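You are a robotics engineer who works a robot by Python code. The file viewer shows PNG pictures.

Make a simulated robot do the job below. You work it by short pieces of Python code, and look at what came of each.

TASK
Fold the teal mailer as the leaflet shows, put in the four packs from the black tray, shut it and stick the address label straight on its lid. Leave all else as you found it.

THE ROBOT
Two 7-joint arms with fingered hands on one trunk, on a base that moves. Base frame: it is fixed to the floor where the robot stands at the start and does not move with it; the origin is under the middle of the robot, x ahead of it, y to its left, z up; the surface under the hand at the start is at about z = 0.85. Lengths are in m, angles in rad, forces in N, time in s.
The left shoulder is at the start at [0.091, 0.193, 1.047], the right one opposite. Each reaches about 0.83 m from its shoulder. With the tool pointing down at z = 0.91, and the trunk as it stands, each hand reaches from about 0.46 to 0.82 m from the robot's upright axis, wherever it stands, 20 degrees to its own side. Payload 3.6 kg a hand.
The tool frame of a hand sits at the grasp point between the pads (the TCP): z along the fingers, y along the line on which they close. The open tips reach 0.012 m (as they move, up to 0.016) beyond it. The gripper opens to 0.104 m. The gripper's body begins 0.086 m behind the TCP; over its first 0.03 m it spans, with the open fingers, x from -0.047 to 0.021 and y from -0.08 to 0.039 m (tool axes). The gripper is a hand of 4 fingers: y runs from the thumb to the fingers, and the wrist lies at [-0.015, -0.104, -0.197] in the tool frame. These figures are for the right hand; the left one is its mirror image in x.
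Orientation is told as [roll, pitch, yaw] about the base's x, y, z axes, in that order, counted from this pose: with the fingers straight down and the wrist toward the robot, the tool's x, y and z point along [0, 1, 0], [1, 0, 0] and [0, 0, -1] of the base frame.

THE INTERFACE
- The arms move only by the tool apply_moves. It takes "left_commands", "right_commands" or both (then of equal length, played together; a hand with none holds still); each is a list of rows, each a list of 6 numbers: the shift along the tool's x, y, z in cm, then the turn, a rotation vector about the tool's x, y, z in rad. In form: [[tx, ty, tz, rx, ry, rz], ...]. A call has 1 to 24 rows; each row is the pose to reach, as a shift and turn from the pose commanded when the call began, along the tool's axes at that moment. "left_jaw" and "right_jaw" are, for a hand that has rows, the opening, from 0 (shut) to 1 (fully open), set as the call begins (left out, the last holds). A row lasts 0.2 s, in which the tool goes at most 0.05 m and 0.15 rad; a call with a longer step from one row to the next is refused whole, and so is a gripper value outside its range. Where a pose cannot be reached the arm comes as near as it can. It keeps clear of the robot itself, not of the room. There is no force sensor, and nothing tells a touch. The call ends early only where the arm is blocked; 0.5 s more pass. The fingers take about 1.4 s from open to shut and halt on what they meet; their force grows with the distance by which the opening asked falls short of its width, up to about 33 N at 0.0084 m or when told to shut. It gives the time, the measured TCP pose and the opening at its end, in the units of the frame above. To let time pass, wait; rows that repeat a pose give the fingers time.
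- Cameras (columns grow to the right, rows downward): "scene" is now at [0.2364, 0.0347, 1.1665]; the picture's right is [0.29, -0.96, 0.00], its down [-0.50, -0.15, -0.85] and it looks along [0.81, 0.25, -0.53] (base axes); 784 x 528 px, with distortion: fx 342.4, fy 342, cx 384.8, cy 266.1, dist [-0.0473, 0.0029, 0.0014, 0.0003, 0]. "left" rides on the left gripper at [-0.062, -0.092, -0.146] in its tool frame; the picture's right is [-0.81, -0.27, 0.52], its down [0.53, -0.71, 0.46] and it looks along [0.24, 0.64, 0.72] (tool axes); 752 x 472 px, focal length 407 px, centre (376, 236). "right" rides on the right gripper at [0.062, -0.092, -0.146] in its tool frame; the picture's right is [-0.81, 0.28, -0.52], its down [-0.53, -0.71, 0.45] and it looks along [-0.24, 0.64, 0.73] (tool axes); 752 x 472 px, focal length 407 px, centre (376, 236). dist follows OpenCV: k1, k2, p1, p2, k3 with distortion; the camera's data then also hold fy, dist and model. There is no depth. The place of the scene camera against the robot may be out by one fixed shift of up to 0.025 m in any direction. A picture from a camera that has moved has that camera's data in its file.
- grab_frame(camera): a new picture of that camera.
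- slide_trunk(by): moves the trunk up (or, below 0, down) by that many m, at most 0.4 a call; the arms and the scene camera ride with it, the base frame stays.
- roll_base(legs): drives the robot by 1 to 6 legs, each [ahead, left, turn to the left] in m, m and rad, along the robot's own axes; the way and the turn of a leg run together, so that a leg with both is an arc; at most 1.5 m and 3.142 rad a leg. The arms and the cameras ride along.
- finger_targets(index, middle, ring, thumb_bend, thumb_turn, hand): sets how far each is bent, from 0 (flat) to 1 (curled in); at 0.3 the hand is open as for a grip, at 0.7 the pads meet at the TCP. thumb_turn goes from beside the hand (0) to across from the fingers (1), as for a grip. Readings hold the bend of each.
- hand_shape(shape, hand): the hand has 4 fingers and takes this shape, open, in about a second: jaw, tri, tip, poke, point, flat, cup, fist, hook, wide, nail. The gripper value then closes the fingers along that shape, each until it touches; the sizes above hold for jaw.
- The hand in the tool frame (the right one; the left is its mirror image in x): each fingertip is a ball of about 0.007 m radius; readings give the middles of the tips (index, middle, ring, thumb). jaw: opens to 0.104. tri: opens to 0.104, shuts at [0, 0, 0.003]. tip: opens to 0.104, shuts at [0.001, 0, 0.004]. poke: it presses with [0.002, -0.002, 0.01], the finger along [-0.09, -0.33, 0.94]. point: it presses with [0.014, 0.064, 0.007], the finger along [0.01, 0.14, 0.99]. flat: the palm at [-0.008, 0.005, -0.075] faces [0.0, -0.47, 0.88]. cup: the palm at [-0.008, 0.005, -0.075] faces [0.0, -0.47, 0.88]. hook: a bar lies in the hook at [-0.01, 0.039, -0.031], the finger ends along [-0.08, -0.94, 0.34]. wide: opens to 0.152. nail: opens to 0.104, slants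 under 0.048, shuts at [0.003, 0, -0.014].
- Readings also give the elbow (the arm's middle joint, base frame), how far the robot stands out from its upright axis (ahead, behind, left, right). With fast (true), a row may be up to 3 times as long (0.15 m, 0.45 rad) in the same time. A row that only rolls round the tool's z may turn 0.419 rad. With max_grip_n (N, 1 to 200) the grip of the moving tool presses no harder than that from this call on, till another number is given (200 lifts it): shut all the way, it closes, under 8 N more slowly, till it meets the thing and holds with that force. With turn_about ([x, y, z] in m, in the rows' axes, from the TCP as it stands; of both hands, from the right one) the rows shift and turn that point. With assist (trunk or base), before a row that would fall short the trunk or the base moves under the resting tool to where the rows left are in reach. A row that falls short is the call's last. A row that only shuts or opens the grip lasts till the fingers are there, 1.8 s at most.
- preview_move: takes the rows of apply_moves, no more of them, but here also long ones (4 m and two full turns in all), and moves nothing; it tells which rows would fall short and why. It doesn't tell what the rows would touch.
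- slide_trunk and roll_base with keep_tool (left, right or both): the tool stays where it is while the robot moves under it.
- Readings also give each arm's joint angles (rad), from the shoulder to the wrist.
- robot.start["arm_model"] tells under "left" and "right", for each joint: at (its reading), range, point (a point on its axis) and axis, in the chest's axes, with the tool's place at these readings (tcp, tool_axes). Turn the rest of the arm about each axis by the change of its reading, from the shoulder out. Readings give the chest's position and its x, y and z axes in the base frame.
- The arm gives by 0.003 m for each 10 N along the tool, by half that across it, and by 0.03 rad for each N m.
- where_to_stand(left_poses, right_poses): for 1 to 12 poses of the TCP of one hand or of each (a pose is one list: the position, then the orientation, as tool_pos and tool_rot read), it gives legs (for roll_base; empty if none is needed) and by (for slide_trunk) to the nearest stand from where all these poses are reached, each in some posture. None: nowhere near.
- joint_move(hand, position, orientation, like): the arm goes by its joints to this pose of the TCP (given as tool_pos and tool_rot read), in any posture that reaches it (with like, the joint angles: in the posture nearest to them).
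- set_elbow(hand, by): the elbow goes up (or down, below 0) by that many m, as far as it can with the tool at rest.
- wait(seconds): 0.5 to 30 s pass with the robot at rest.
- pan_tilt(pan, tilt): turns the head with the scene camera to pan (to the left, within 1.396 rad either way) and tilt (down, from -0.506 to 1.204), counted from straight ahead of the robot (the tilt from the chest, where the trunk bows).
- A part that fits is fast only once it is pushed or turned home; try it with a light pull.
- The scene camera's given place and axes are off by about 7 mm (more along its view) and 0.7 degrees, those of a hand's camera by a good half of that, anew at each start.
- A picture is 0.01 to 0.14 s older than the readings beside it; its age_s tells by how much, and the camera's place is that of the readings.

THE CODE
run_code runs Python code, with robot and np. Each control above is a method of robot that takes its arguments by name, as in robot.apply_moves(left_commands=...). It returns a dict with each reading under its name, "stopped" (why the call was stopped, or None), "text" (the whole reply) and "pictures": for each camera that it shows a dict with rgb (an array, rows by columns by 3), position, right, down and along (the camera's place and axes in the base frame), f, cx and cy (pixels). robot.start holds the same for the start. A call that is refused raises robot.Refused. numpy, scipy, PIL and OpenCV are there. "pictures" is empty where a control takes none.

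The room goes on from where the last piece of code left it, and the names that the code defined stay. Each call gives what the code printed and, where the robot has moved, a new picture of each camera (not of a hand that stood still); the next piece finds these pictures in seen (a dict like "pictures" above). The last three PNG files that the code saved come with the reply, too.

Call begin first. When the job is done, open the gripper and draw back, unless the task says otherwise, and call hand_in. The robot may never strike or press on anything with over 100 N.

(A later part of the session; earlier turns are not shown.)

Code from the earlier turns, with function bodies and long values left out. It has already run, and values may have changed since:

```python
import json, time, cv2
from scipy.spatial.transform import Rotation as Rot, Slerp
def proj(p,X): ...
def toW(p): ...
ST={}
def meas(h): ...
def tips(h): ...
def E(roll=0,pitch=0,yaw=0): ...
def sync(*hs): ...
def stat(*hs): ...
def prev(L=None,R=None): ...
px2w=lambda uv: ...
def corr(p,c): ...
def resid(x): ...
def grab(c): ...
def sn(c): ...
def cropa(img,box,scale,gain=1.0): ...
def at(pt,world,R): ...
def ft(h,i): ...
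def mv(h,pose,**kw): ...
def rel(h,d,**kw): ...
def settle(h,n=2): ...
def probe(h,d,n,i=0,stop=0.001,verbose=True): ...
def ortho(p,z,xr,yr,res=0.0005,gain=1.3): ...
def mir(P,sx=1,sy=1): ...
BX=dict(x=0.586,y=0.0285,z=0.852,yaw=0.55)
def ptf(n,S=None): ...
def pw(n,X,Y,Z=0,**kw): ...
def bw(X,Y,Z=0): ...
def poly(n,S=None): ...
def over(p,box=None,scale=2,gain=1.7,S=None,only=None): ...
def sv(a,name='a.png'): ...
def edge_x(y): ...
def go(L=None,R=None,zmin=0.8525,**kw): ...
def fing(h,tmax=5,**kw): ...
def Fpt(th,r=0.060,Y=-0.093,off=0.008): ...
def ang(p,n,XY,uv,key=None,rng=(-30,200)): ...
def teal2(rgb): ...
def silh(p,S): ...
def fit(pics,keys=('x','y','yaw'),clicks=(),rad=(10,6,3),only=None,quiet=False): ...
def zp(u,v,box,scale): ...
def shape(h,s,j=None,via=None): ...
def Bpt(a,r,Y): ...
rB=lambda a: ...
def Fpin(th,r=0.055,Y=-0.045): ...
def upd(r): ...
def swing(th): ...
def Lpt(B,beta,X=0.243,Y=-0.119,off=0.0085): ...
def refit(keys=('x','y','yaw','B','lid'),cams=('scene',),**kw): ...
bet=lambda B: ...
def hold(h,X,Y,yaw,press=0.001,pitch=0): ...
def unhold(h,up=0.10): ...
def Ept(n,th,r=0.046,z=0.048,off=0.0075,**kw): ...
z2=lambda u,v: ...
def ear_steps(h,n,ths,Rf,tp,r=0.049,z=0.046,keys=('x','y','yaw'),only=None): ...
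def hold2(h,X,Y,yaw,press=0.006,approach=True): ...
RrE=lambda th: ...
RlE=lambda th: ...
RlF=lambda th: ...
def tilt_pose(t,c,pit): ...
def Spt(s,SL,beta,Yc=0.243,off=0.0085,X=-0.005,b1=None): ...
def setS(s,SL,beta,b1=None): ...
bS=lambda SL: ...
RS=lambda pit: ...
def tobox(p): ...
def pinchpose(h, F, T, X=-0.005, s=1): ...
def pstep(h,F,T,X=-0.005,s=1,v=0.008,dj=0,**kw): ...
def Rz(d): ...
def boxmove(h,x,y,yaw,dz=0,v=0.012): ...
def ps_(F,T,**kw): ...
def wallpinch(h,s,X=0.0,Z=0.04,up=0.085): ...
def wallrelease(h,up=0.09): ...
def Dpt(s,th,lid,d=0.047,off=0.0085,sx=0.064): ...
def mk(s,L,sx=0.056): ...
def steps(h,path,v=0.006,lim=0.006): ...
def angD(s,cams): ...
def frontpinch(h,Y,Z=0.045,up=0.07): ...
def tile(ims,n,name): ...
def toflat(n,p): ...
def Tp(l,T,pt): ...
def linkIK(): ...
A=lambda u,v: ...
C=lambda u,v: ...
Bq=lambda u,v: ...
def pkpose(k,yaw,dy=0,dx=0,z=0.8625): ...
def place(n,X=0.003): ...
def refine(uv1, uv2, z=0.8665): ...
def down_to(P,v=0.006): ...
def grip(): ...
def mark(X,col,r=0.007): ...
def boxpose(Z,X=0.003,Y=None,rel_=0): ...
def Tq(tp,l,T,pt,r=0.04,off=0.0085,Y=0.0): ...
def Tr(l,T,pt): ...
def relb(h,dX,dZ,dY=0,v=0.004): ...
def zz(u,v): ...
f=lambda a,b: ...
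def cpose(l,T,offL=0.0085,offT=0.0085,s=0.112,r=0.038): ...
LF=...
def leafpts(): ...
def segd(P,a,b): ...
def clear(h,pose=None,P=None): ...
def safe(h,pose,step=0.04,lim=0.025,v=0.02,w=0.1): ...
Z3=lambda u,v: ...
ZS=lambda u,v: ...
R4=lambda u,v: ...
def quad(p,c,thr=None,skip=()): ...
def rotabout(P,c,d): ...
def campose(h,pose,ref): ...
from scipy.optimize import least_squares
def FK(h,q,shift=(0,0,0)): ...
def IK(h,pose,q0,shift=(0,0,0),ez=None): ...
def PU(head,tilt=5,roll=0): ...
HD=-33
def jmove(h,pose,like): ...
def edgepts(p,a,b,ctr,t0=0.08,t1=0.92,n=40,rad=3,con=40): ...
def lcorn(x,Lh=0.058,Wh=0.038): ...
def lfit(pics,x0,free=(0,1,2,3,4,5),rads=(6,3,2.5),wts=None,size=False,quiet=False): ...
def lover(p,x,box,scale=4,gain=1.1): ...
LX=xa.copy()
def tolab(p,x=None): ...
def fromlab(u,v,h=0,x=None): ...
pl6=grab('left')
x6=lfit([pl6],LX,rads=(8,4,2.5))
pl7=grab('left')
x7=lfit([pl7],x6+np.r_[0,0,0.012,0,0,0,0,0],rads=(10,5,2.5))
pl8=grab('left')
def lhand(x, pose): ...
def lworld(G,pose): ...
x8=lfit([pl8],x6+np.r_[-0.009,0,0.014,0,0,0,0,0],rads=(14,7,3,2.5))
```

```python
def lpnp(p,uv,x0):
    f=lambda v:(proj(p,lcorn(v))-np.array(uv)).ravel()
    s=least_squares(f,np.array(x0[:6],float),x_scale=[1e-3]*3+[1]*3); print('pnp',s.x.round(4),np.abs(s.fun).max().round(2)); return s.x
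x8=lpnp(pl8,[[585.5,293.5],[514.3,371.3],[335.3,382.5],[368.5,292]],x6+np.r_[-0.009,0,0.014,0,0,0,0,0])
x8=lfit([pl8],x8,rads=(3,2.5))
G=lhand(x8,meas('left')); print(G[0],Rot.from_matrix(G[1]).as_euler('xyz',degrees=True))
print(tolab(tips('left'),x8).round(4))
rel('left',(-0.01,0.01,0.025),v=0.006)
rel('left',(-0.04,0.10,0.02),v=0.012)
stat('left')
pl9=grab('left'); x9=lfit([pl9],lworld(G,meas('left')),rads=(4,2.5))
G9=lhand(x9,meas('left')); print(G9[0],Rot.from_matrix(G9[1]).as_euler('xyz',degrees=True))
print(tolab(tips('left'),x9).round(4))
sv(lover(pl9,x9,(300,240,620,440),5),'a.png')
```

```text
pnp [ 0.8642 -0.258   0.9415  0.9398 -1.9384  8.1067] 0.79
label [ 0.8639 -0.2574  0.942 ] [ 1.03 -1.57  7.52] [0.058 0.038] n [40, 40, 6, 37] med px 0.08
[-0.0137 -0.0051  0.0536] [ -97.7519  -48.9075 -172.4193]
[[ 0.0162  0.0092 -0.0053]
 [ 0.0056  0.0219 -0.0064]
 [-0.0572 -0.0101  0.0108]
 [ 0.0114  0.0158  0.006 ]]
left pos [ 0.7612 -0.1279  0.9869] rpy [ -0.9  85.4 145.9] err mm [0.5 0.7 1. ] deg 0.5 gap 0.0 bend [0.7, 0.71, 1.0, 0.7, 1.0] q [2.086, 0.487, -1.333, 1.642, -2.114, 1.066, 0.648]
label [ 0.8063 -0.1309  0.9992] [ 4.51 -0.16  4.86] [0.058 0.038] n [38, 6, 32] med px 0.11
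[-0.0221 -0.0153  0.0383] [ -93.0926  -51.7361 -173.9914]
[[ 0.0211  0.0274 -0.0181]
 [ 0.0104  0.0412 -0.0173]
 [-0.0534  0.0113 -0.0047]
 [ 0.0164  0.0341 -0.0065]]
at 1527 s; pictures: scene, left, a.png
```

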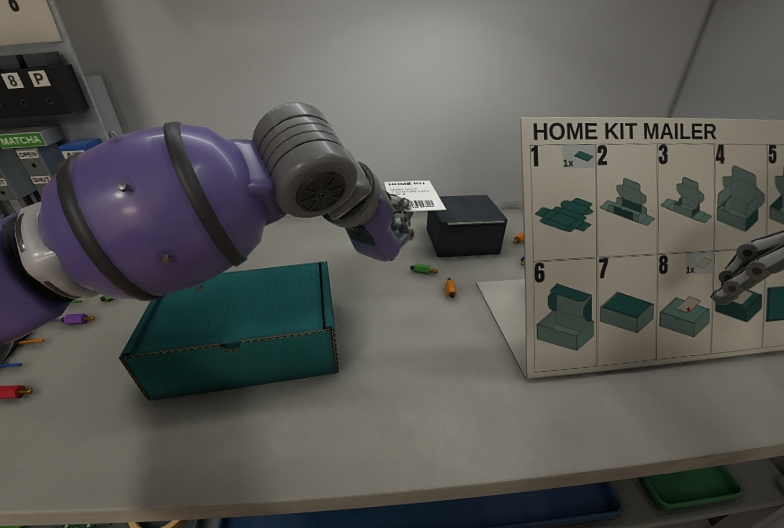

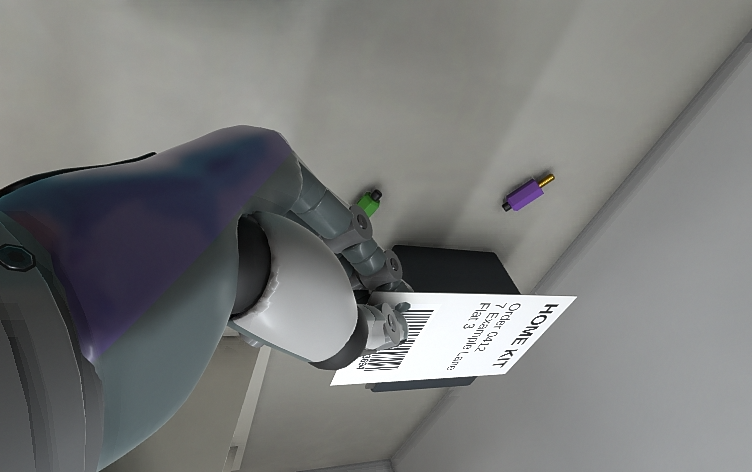

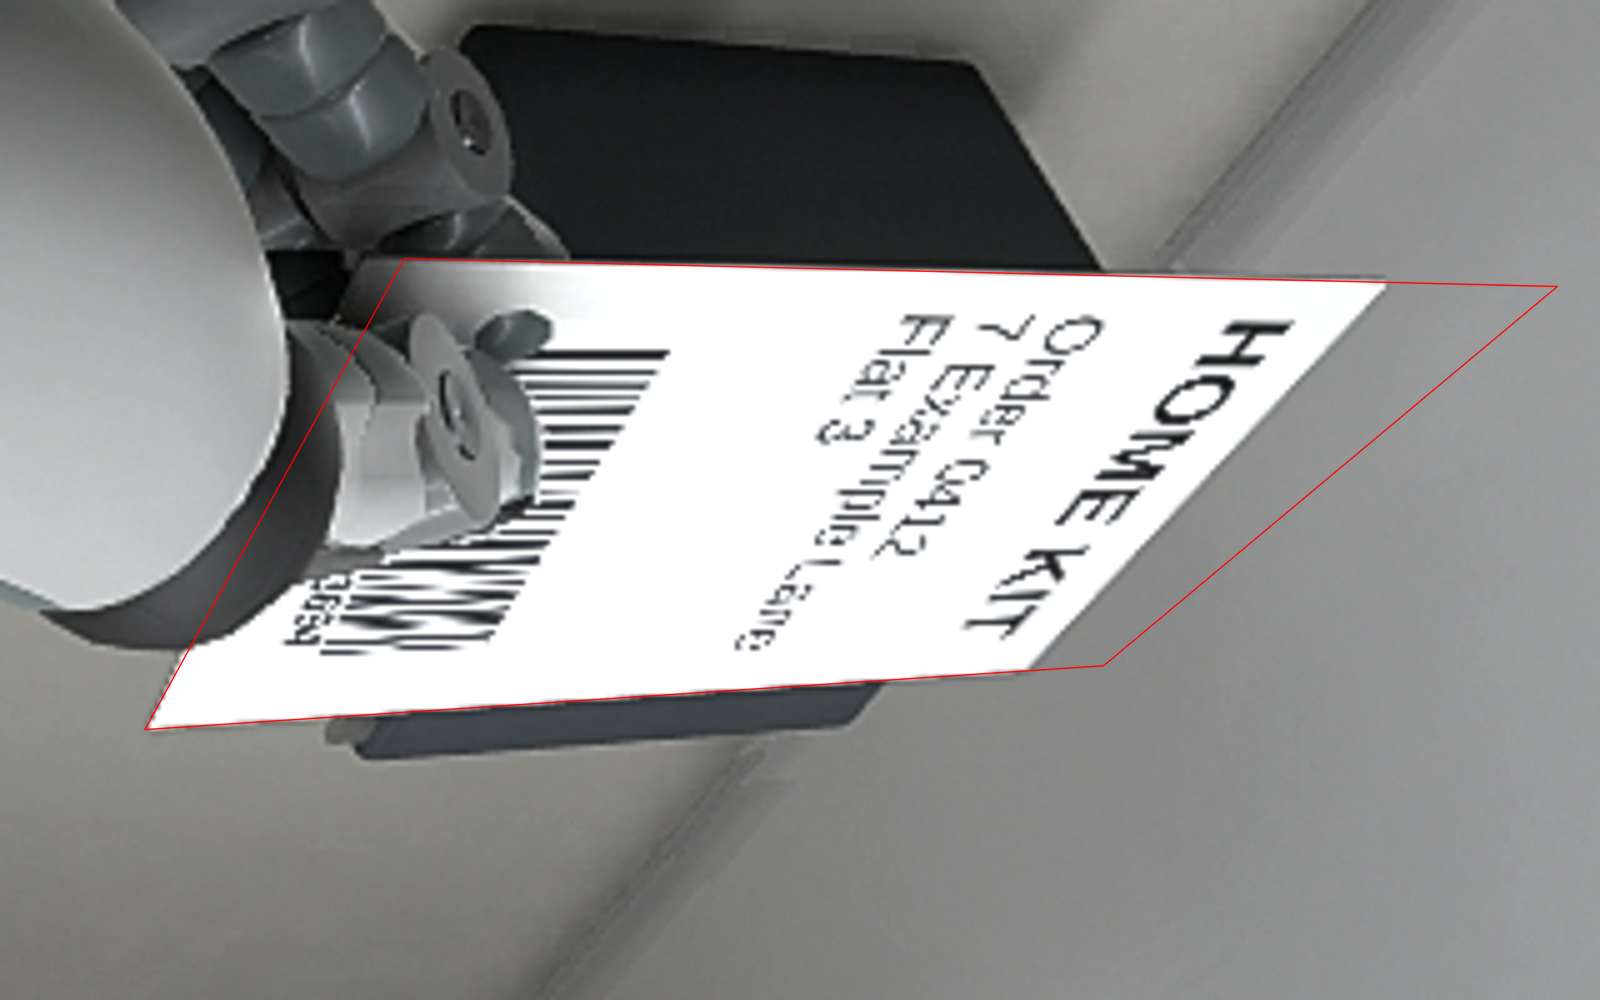

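```python
def lmeas(G,cams=('left',),rads=(12,6,3,2.5),quiet=False,show=True):
    pics=[grab(c) for c in cams]; x=lfit(pics,lworld(G,meas('left')),rads=rads,quiet=quiet)
    Gn=lhand(x,meas('left'))
    d=Rot.from_matrix(G[1].T@Gn[1]).as_euler('xyz',degrees=True)
    if not quiet: print(' in hand',Gn[0].round(4),'change mm',((Gn[0]-G[0])*1000).round(1),'deg',d.round(2),'tips',tolab(tips('left')[[0,1,3]],x).round(4).tolist())
    return x,Gn,pics
x9=lpnp(pl9,[[577,296],[505,374],[329,385.5],[372,291]],lworld(G,meas('left')))
G=lhand(x9,meas('left'))
x,G,pics=lmeas(G,rads=(4,2.5))
upd(robot.wait(seconds=2))
x,G,pics=lmeas(G,rads=(4,2.5))
upd(robot.wait(seconds=2))
x,G,pics=lmeas(G,rads=(4,2.5))
xs=lfit([grab('scene'),pics[0]],x,rads=(4,2.5))
sv(lover(pics[0],x,(300,240,620,440),5),'a.png')
```

```text
pnp [ 0.8143 -0.1489  0.9863 -0.1868 -0.0706  4.6562] 0.15
label [ 0.8149 -0.1469  0.9856] [0.15 0.66 6.99] [0.058 0.038] n [40, 40, 6, 36] med px 0.07
 in hand [-0.0134 -0.0031  0.0553] change mm [-2.   0.8 -0.5] deg [0.34 0.73 2.33] tips [[0.015, 0.0078, -0.0043], [0.0039, 0.0212, -0.0047], [0.01, 0.0152, 0.0067]]
label [ 0.8143 -0.1486  0.9855] [-0.69  1.11  5.13] [0.058 0.038] n [40, 40, 5, 36] med px 0.06
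 in hand [-0.0118 -0.0031  0.0552] change mm [ 1.7  0.  -0.1] deg [-0.77  0.55 -1.86] tips [[0.015, 0.0087, -0.0048], [0.0052, 0.0222, -0.0054], [0.0103, 0.0155, 0.0066]]
label [ 0.8143 -0.1486  0.9855] [-0.7   1.11  5.12] [0.058 0.038] n [40, 40, 5, 36] med px 0.06
 in hand [-0.0118 -0.0031  0.0552] change mm [ 0. -0. -0.] deg [-0.01  0.   -0.01] tips [[0.015, 0.0087, -0.0048], [0.0052, 0.0223, -0.0054], [0.0103, 0.0155, 0.0065]]
label [ 0.8127 -0.1475  0.9864] [-0.36  1.12  5.29] [0.058 0.038] n [18, 40, 9, 15, 40, 40, 5, 36] med px 0.18
at 1535 s; pictures: scene, a.png
```

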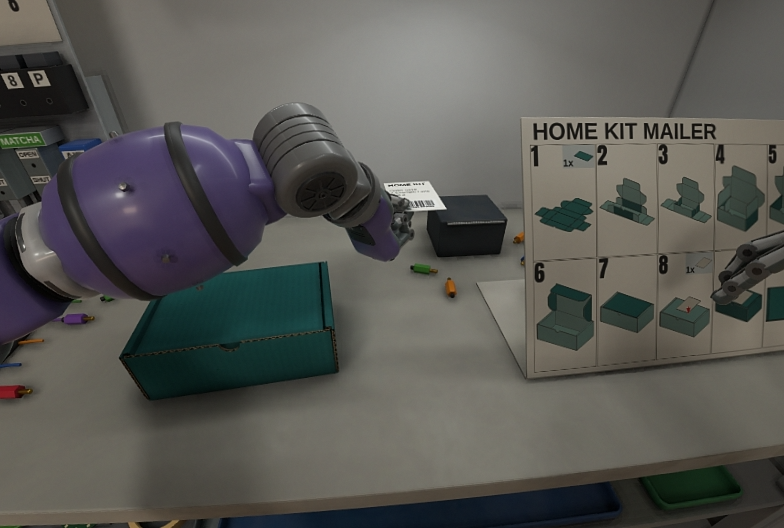

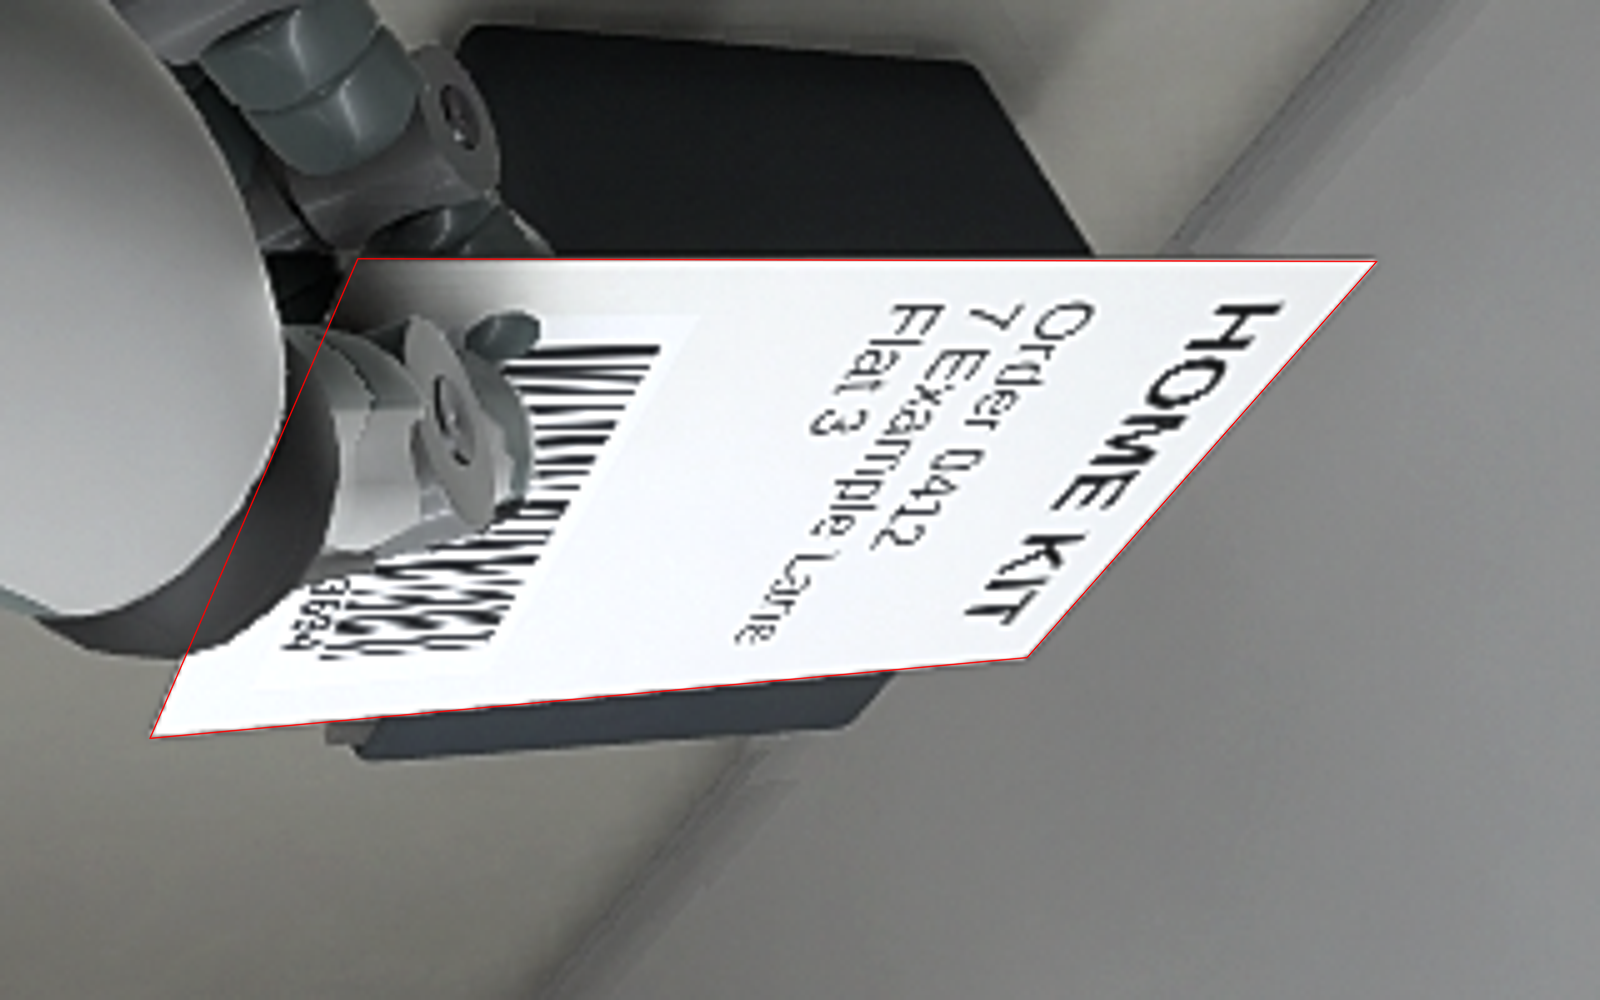

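```python
mv('left',(np.array([0.72,-0.03,1.02]),PU(HD)),v=0.012)
mv('left',(np.array([0.655,0.06,1.02]),PU(HD+6)),v=0.012,w=0.04)
r=upd(robot.roll_base(legs=[[-0.055,0,0]])); sync('left','right'); print(r['stopped'],toW([*ST['robot x, y, heading'][:2],0]),ST['robot x, y, heading'])
x,G,pics=lmeas(G,rads=(8,4,2.5))
ps=refit(('x','y','yaw'),cams=('scene',)); ps=refit(('x','y','yaw'),cams=('scene',),rad=(4,3))
B1=dict(BX)
pl=refit(('x','y','yaw'),cams=('left',),rad=(10,6,3))
sv(over(pl[0],scale=2,gain=1.2),'a.png')
sv(over(ps[0],box=(100,150,420,420),scale=4),'b.png')
stat()
```

```text
None [ 0.0178 -0.1023  0.    ] [0.052, 0.2502, -0.276]
label [0.6551 0.0468 1.0182] [-1.07  1.61 11.24] [0.058 0.038] n [40, 40, 6, 16] med px 0.06
 in hand [-0.0133 -0.0028  0.0553] change mm [-1.5  0.3  0.1] deg [-0.34  0.4  -0.  ] tips [[0.0151, 0.0088, -0.0044], [0.0046, 0.0221, -0.0052], [0.0087, 0.0166, 0.0061]]
fit {'x': 0.6346, 'y': 0.0708, 'yaw': 9.3} n 366 med px 0.90
fit {'x': 0.6346, 'y': 0.0708, 'yaw': 9.3} n 366 med px 0.91
fit {'x': 0.6386, 'y': 0.0696, 'yaw': 10.5} n 96 med px 1.14
left pos [0.5998 0.0601 1.0198] rpy [ -0.3  85.5 152.7] err mm [0. 0. 0.] deg 0.0 gap 0.0 bend [0.7, 0.71, 1.0, 0.7, 1.0] q [2.096, 1.147, -1.213, 2.183, -1.908, 1.119, 0.637]
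right pos [ 0.4426 -0.4416  0.9984] rpy [ 0.   0.  24.9] err mm [0. 0. 0.] deg 0.0 gap 0.0964 bend [0.31, 0.3, 0.3, 0.33, 0.97] q [2.021, 1.625, -0.955, 2.114, 1.77, -1.316, 0.094]
at 1547 s; pictures: scene, right, left, a.png, b.png
```

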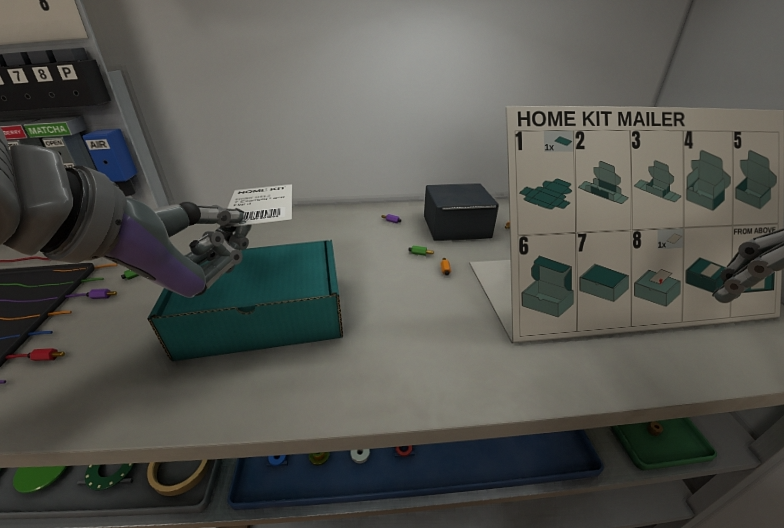

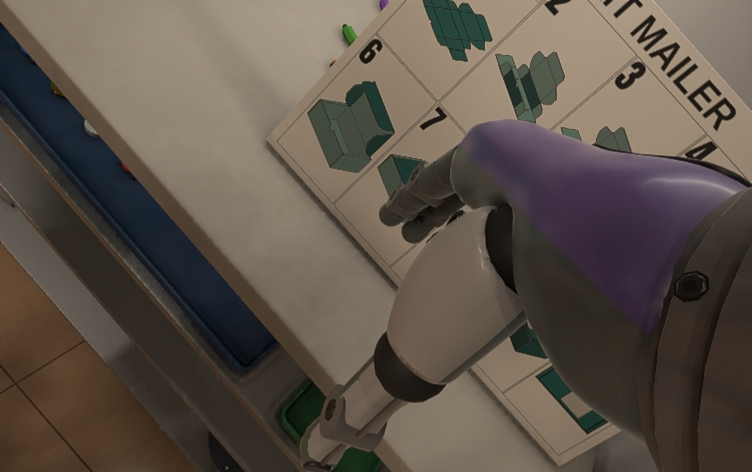

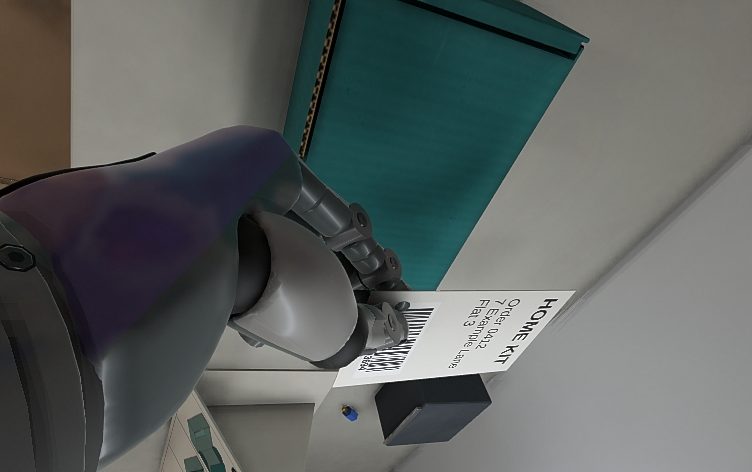

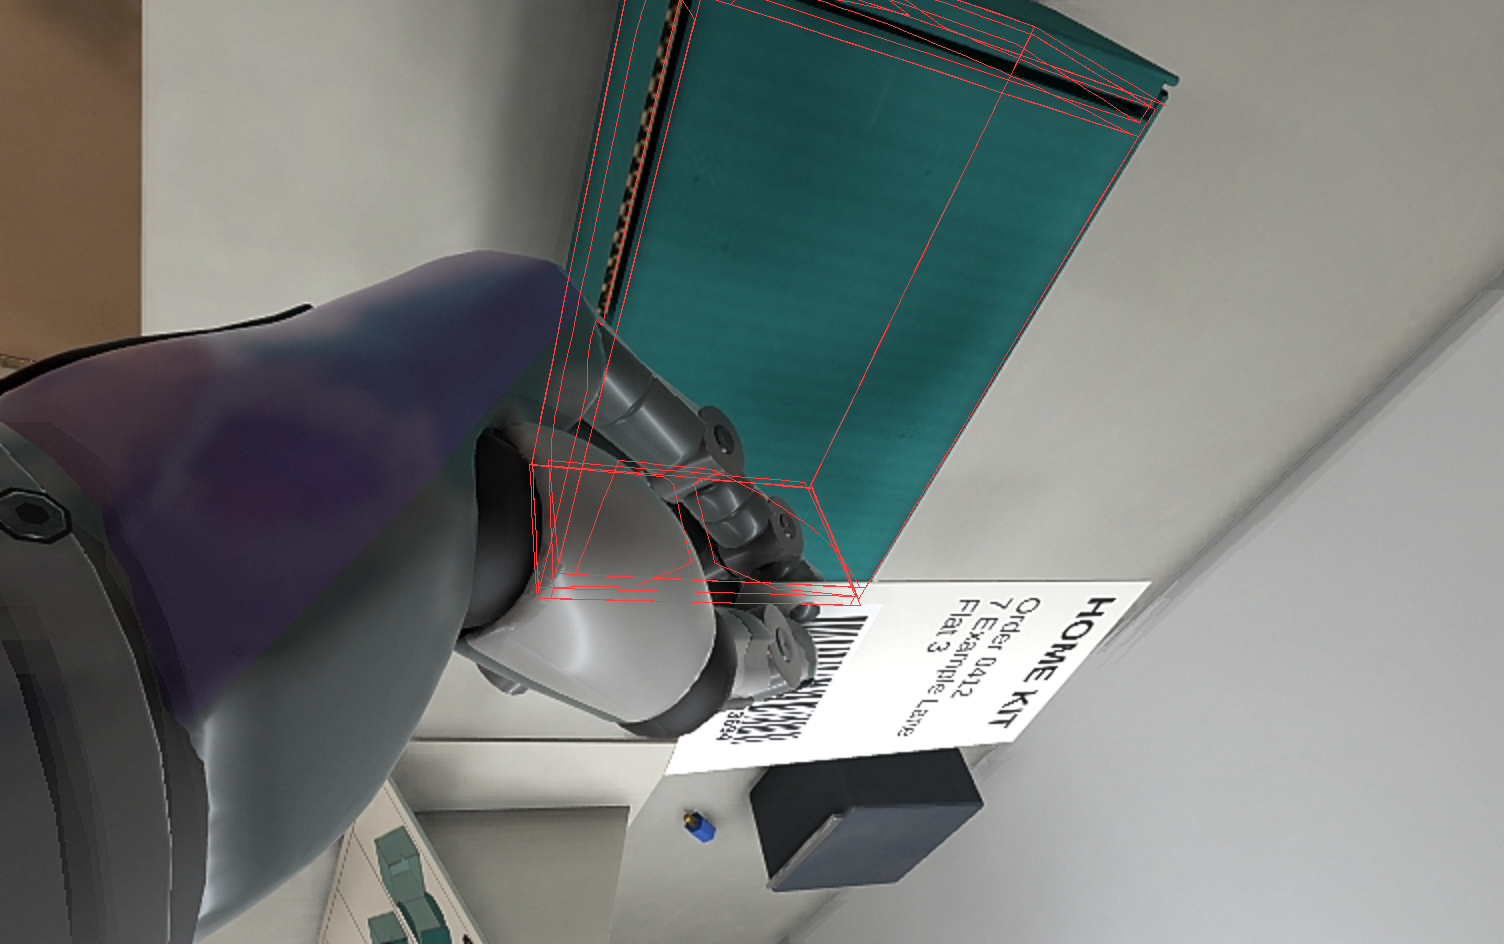

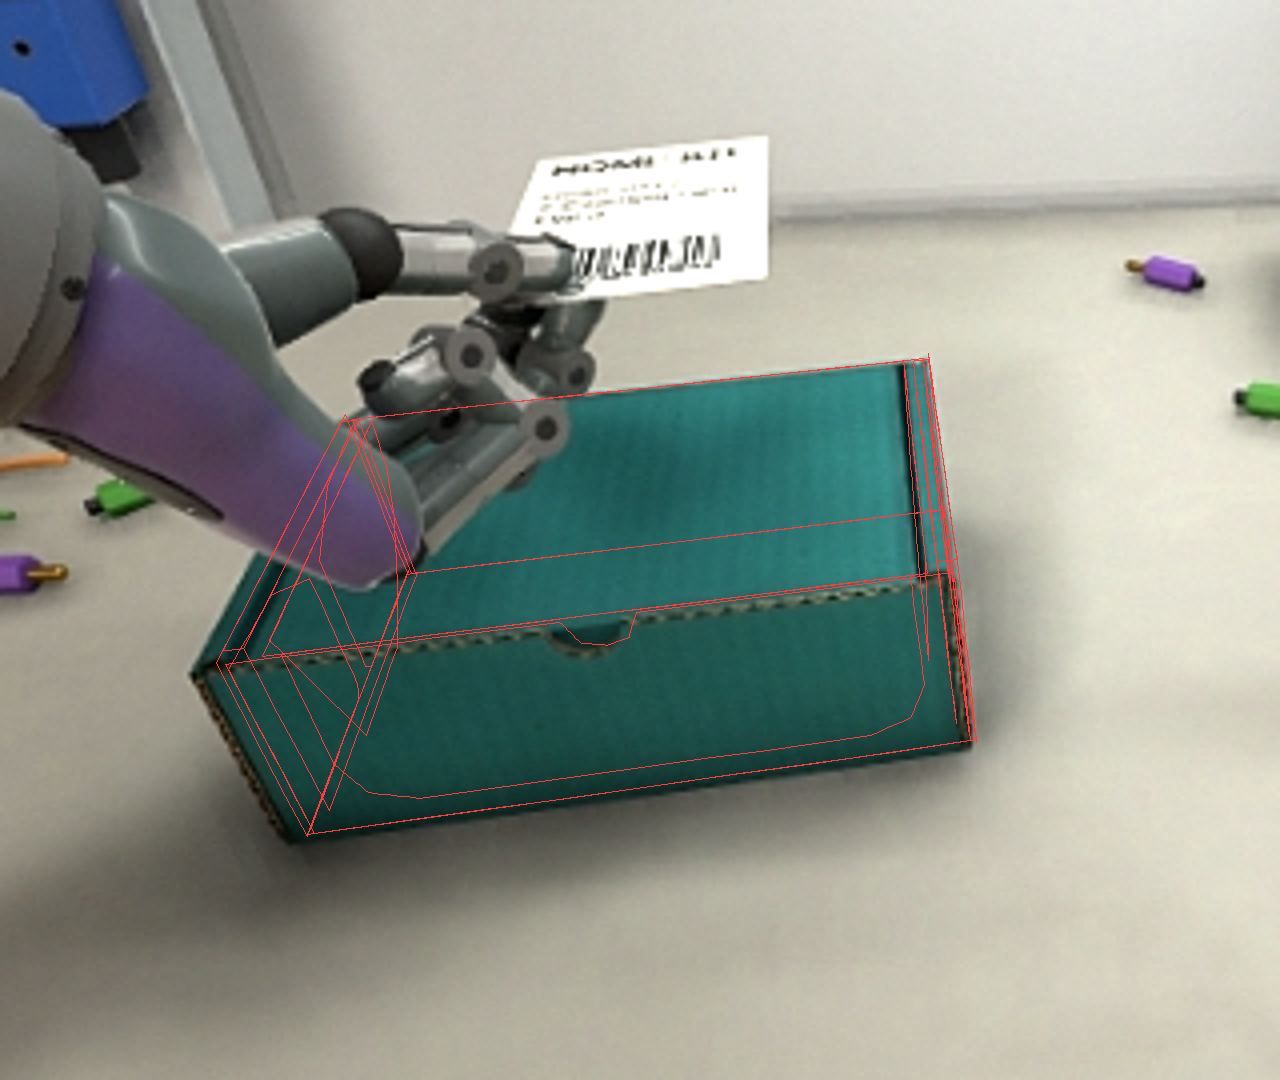

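```python
BX.update(x=B1['x'],y=B1['y'],yaw=10.3)
shape('right','point'); sync('right'); tI=ft('right',0)
RR=E(0,5,60)
Pr1=(np.array([0.50,-0.25,1.03]),E(0,0,45))
Pr2=at(tI,bw(0.045,-0.13,0.115),RR)
Pr3=at(tI,bw(0.047,-0.02,0.085),RR)
prev(R=[Pr1,Pr2,Pr3])
print([clear('right',p) for p in(Pr1,Pr2,Pr3)])
for P in(Pr2,Pr3):
    q,e,a,pts=IK('right',P,np.array(ST['right_joint angles']),ez=1.09); print(q.round(2),round(e,4),pts[3].round(3),pts[5].round(3))
```

```text
right point [0.29, 1.0, 1.0, 0.98, 0.87] [[0.0146, 0.0632, -0.0001], [-0.0088, -0.007, -0.0569], [-0.0248, -0.0101, -0.0626], [0.0179, 0.0303, -0.0275]]
every row is in reach
right fingertips at the last pose, as now bent (base frame): [[0.738, 0.229, 0.938], [0.708, 0.167, 1.001], [0.718, 0.154, 1.007], [0.714, 0.211, 0.967]]
[{'fore': np.float64(0.238), 'hand': np.float64(0.136), 'fing': np.float64(0.111), 'cam': np.float64(0.295)}, {'fore': np.float64(0.041), 'hand': np.float64(0.054), 'fing': np.float64(0.098), 'cam': np.float64(0.138)}, {'fore': np.float64(0.107), 'hand': np.float64(0.143), 'fing': np.float64(0.207), 'cam': np.float64(0.223)}]
[ 2.22  0.2  -1.18  0.87  1.56 -1.39 -0.39] 0.0 [ 0.416 -0.334  1.09 ] [ 0.653 -0.194  1.178]
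[ 2.23 -0.02 -1.32  0.79  1.58 -1.25 -0.26] 0.0 [ 0.416 -0.265  1.09 ] [ 0.635 -0.085  1.148]
at 1552 s; pictures: scene, right
```

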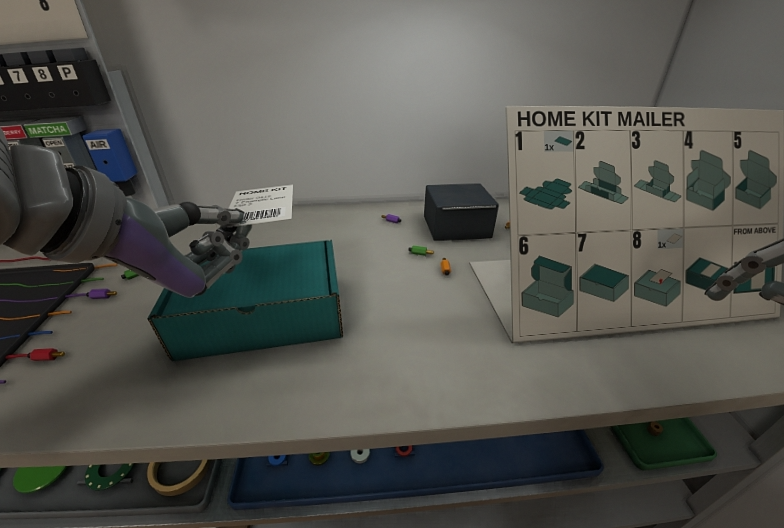

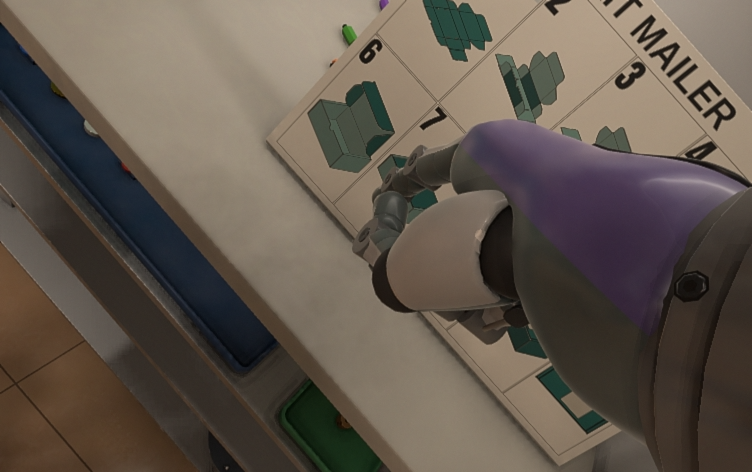

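```python
LF['a']=np.array([0.576,-0.271,0.85])
Pr2=at(tI,bw(-0.01,-0.135,0.12),E(0,0,58))
ok=safe('right',Pr1) and safe('right',Pr2)
settle('right')
pr=grab('right'); pl=grab('left'); ps=grab('scene')
sv(cropa(pr['rgb'],(0,0,500,400),3.5,1.5),'a.png')
```

```text
right {'fore': np.float64(0.238), 'hand': np.float64(0.137), 'fing': np.float64(0.112), 'cam': np.float64(0.295)} elbow [ 0.302 -0.541  1.076] [ 2.14  0.96 -0.97  2.01  1.64 -1.48  0.27]
right {'fore': np.float64(0.079), 'hand': np.float64(0.071), 'fing': np.float64(0.092), 'cam': np.float64(0.17)} elbow [ 0.396 -0.411  1.058] [ 2.11  0.45 -1.11  1.39  1.5  -1.34 -0.12]
at 1562 s; pictures: scene, right, a.png
```

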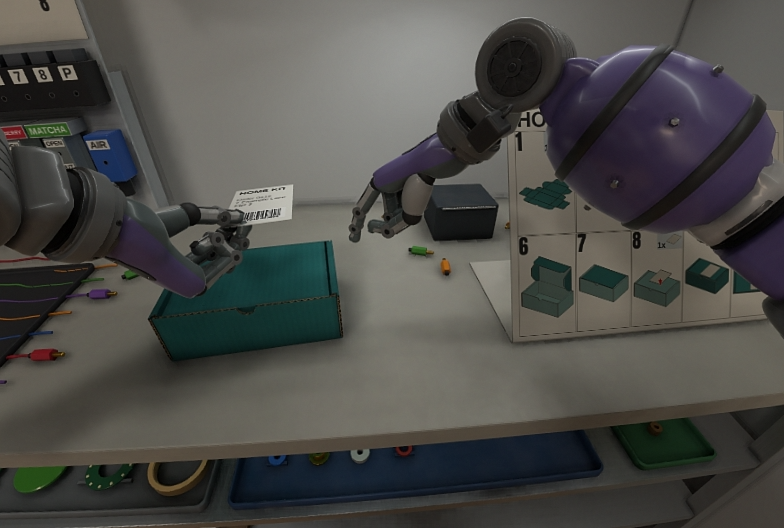

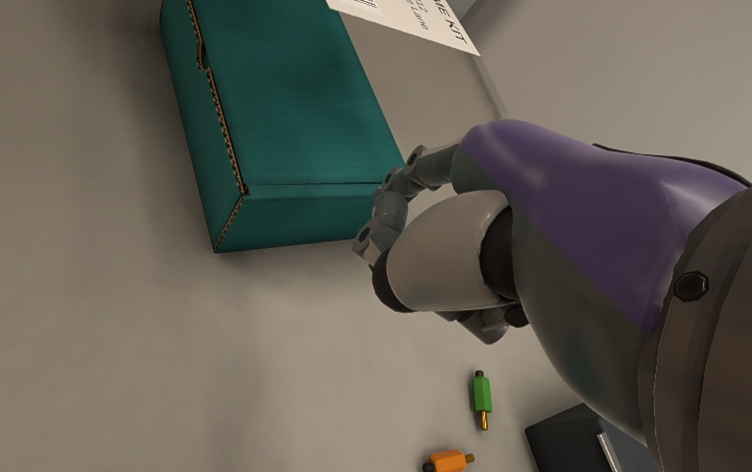

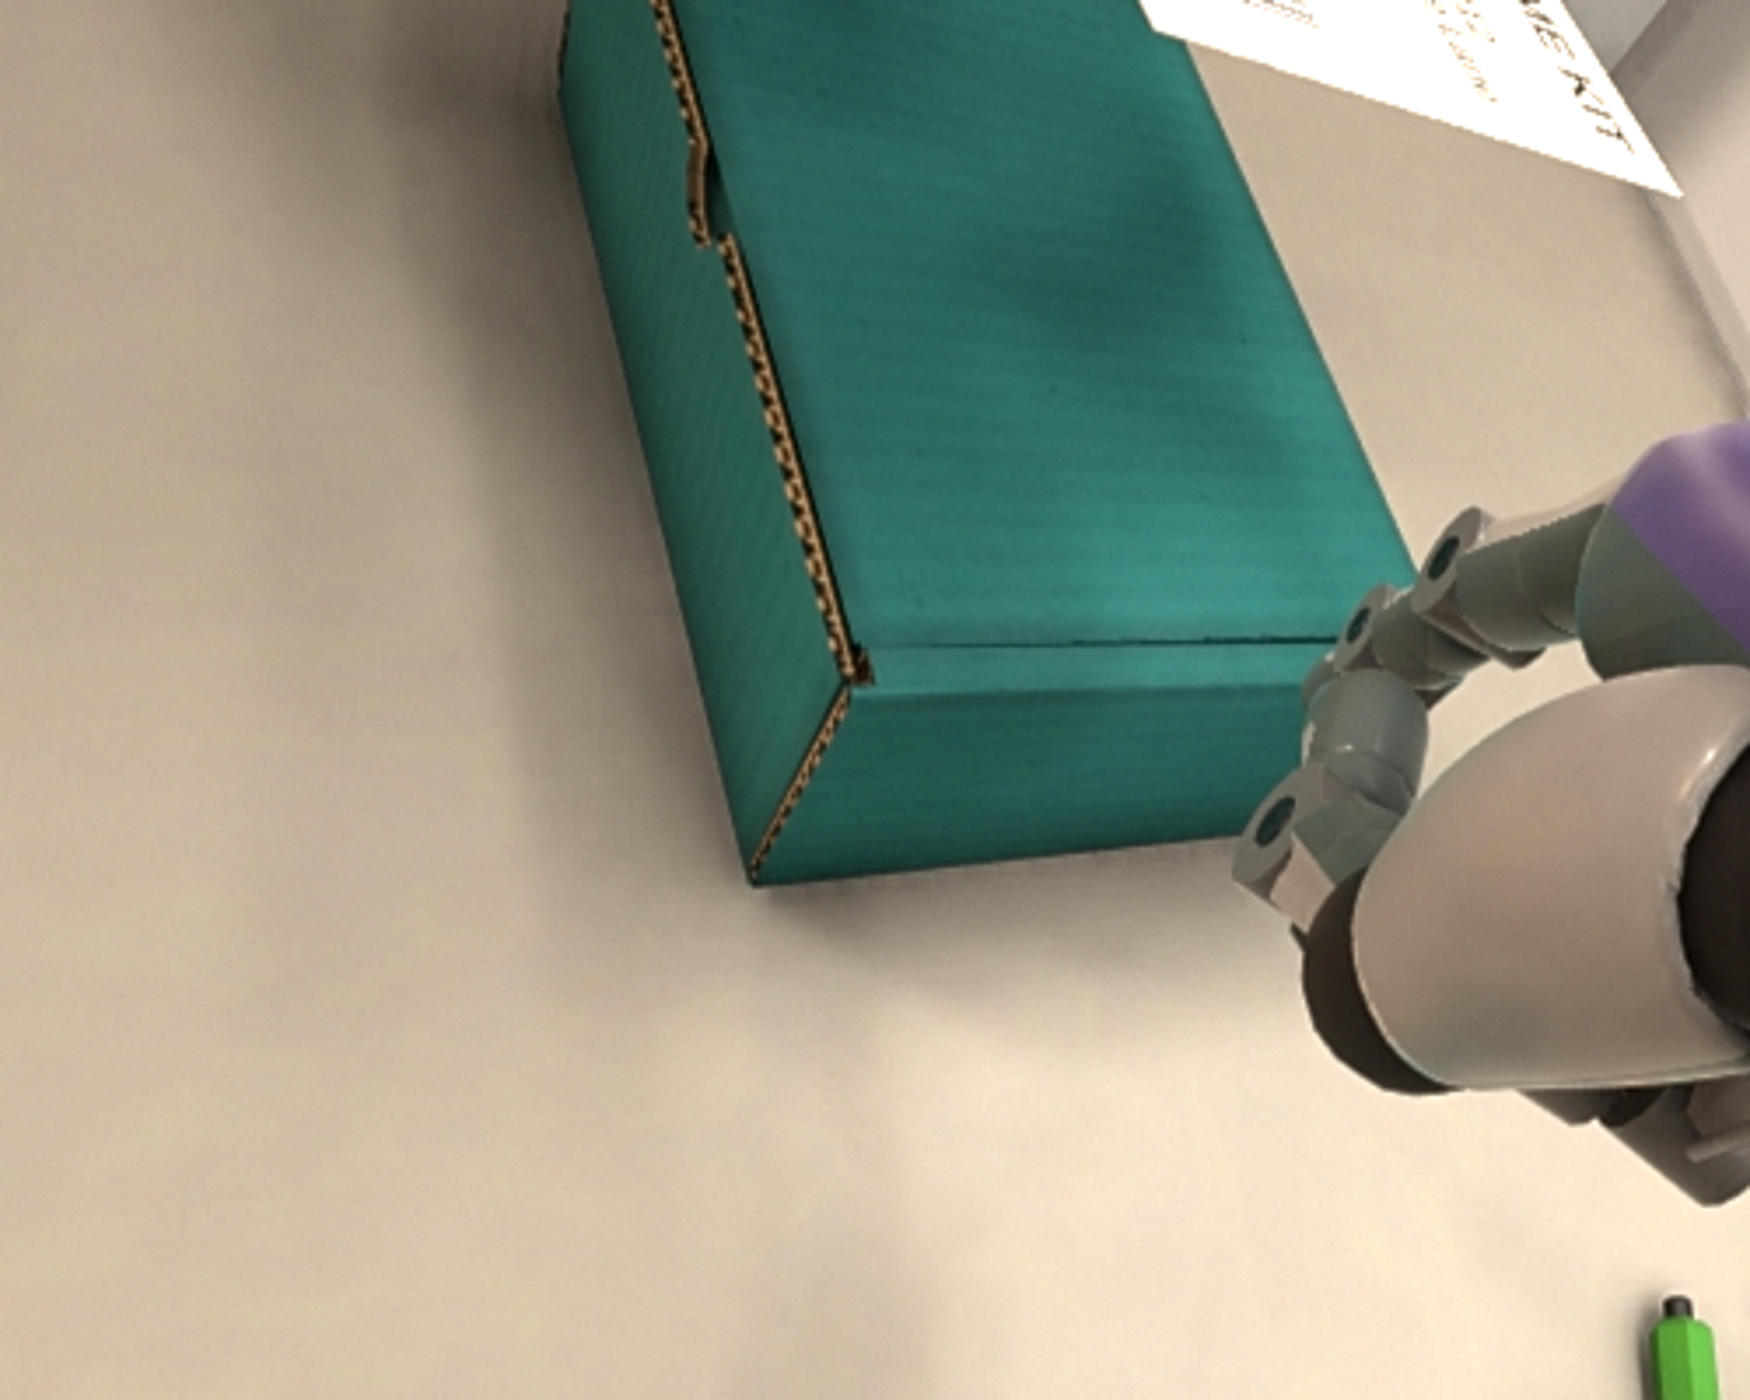

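```python
def lidview(p,Z=0.0745,res=0.00025,gain=1.4,xr=(-0.085,0.085),yr=(-0.125,0.125),lines=True,lab=True):
    xs=np.arange(xr[1],xr[0],-res); ys=np.arange(yr[1],yr[0],-res); Y,X=np.meshgrid(ys,xs)
    P=np.stack([X,Y,np.full_like(X,Z)],-1).reshape(-1,3)@Rz(BX['yaw']).T+[BX['x'],BX['y'],BX['z']]
    uv=proj(p,P).reshape(X.shape+(2,)).astype(np.float32)
    im=np.clip(cv2.remap(p['rgb'],uv[...,0],uv[...,1],cv2.INTER_CUBIC)*float(gain),0,255).astype(np.uint8)
    px=lambda x,y:(int(round((yr[1]-y)/res)),int(round((xr[1]-x)/res)))
    if lines:
        cv2.rectangle(im,px(0.069,0.11),px(-0.069,-0.11),(255,0,0),1)
        cv2.line(im,px(0.08,0),px(0.06,0),(255,0,0),1); cv2.line(im,px(-0.08,0),px(-0.06,0),(255,0,0),1)
    if lab: cv2.rectangle(im,px(0.058,0.018),px(-0.058,-0.058),(255,255,0),1)
    return im
tile([lidview(pl),lidview(pr),lidview(ps)],2,'a.png'); print(BX['x'],BX['y'],BX['yaw'])
```

```text
0.6346187495220927 0.07076302240801538 10.3
at 1562 s; pictures: a.png
```

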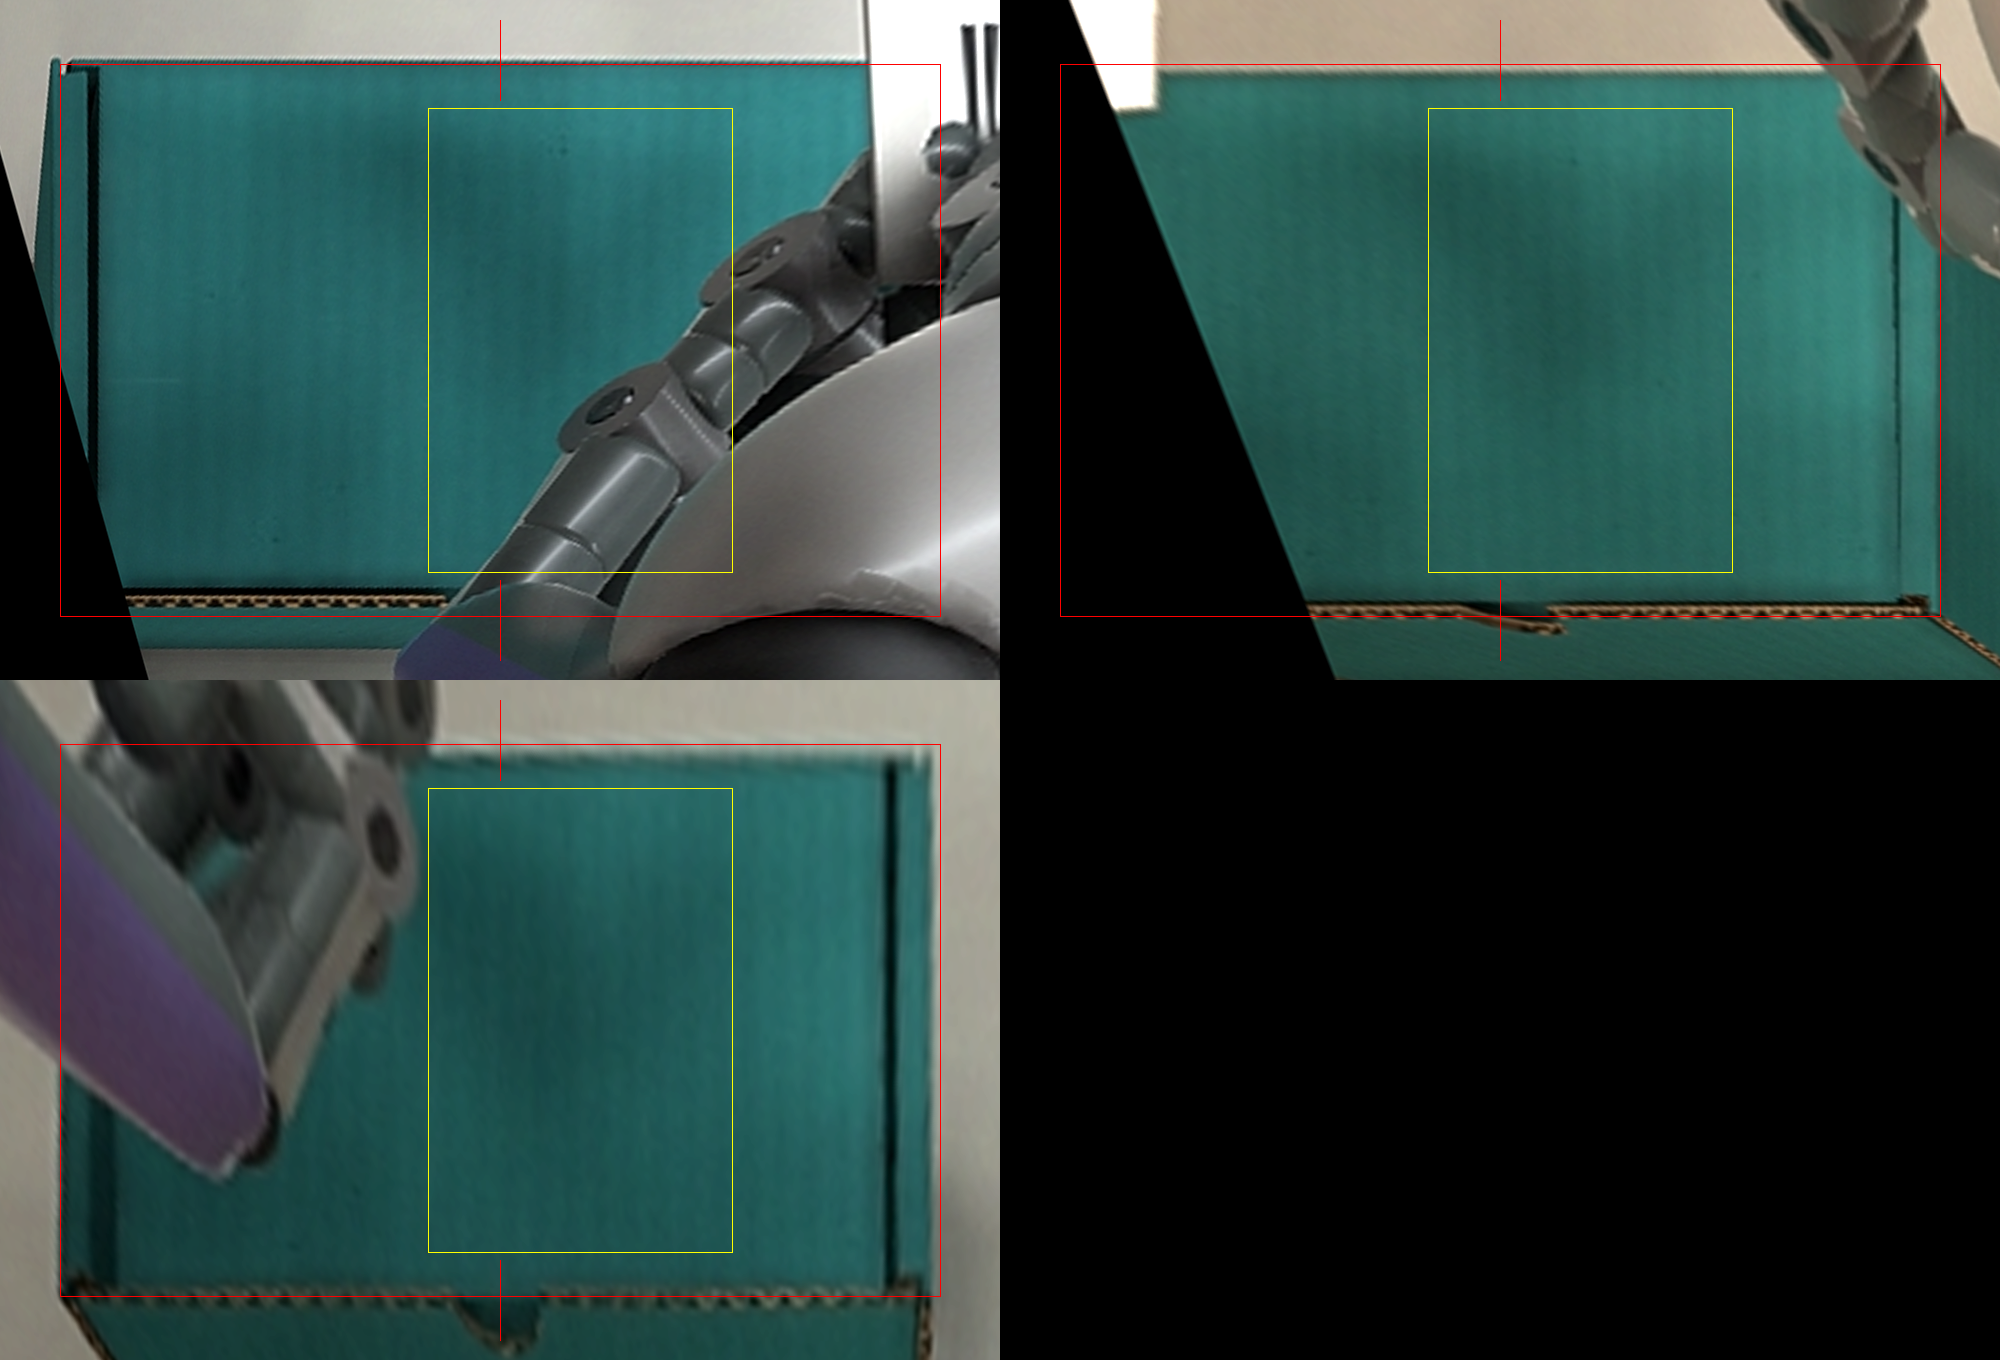

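```python
ZL=0.0737; TX,TY=0.060,-0.018
def ltarget(th,gap,dX=0,dY=0,dyaw=0):
    R=Rz(BX['yaw']+dyaw)@Rot.from_euler('y',th,degrees=True).as_matrix()
    c=bw(TX+dX,TY+dY,ZL+gap)-R@[0.058,0,0]; return c,R
def handfor(L,G):
    R=L[1]@G[1].T; return L[0]-R@G[0],R
def lrep(x):
    C=tobox(lcorn(x)); R=Rz(-BX['yaw'])@Rot.from_euler('xyz',x[3:6],degrees=True).as_matrix(); e=Rot.from_matrix(R).as_euler('xyz',degrees=True)
    fe=C[0]-C[1]; print(' corners in box mm',(C*1000).round(1).tolist(),'rpy',e.round(2),'far edge yaw %.2f'%np.degrees(np.arctan2(-fe[0],fe[1]))); return C,e
P1=handfor(ltarget(20,0.05),G); P2=handfor(ltarget(20,0.015),G)
prev(L=[P1,P2,handfor(ltarget(20,0),G)])
mv('left',P1,v=0.01,w=0.04); mv('left',P2,v=0.006)
stat('left')
x,G,pics=lmeas(G,rads=(8,4,2.5)); lrep(x)
pr=grab('right'); ps=grab('scene')
sv(cropa(ps['rgb'],(130,170,370,370),6,1.5),'a.png')
```

```text
every row is in reach
left fingertips at the last pose, as now bent (base frame): [[0.657, 0.268, 0.954], [0.646, 0.255, 0.958], [0.593, 0.289, 0.993], [0.656, 0.262, 0.967]]
left pos [0.5909 0.0686 0.9775] rpy [ 27.9  67.7 179.5] err mm [-0.4 -0.2 -1.2] deg 0.3 gap 0.0 bend [0.7, 0.7, 1.0, 0.7, 1.0] q [2.082, 1.1, -1.197, 2.016, -1.599, 1.264, 0.52]
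label [0.639  0.0644 0.9721] [ 3.93 17.83 11.66] [0.058 0.038] n [34, 7, 25] med px 0.08
 in hand [-0.0185 -0.0133  0.0429] change mm [ -5.2 -10.5 -12.4] deg [ 3.24 -2.19  1.12] tips [[0.0207, 0.0203, -0.0152], [0.0097, 0.0345, -0.0144], [0.0151, 0.0273, -0.0037]]
 corners in box mm [[58.2, 32.2, 104.8], [58.4, -43.6, 99.9], [-52.0, -46.2, 135.4], [-52.2, 29.6, 140.3]] rpy [ 3.93 17.83  1.36] far edge yaw 0.15
at 1567 s; pictures: scene, left, a.png
```

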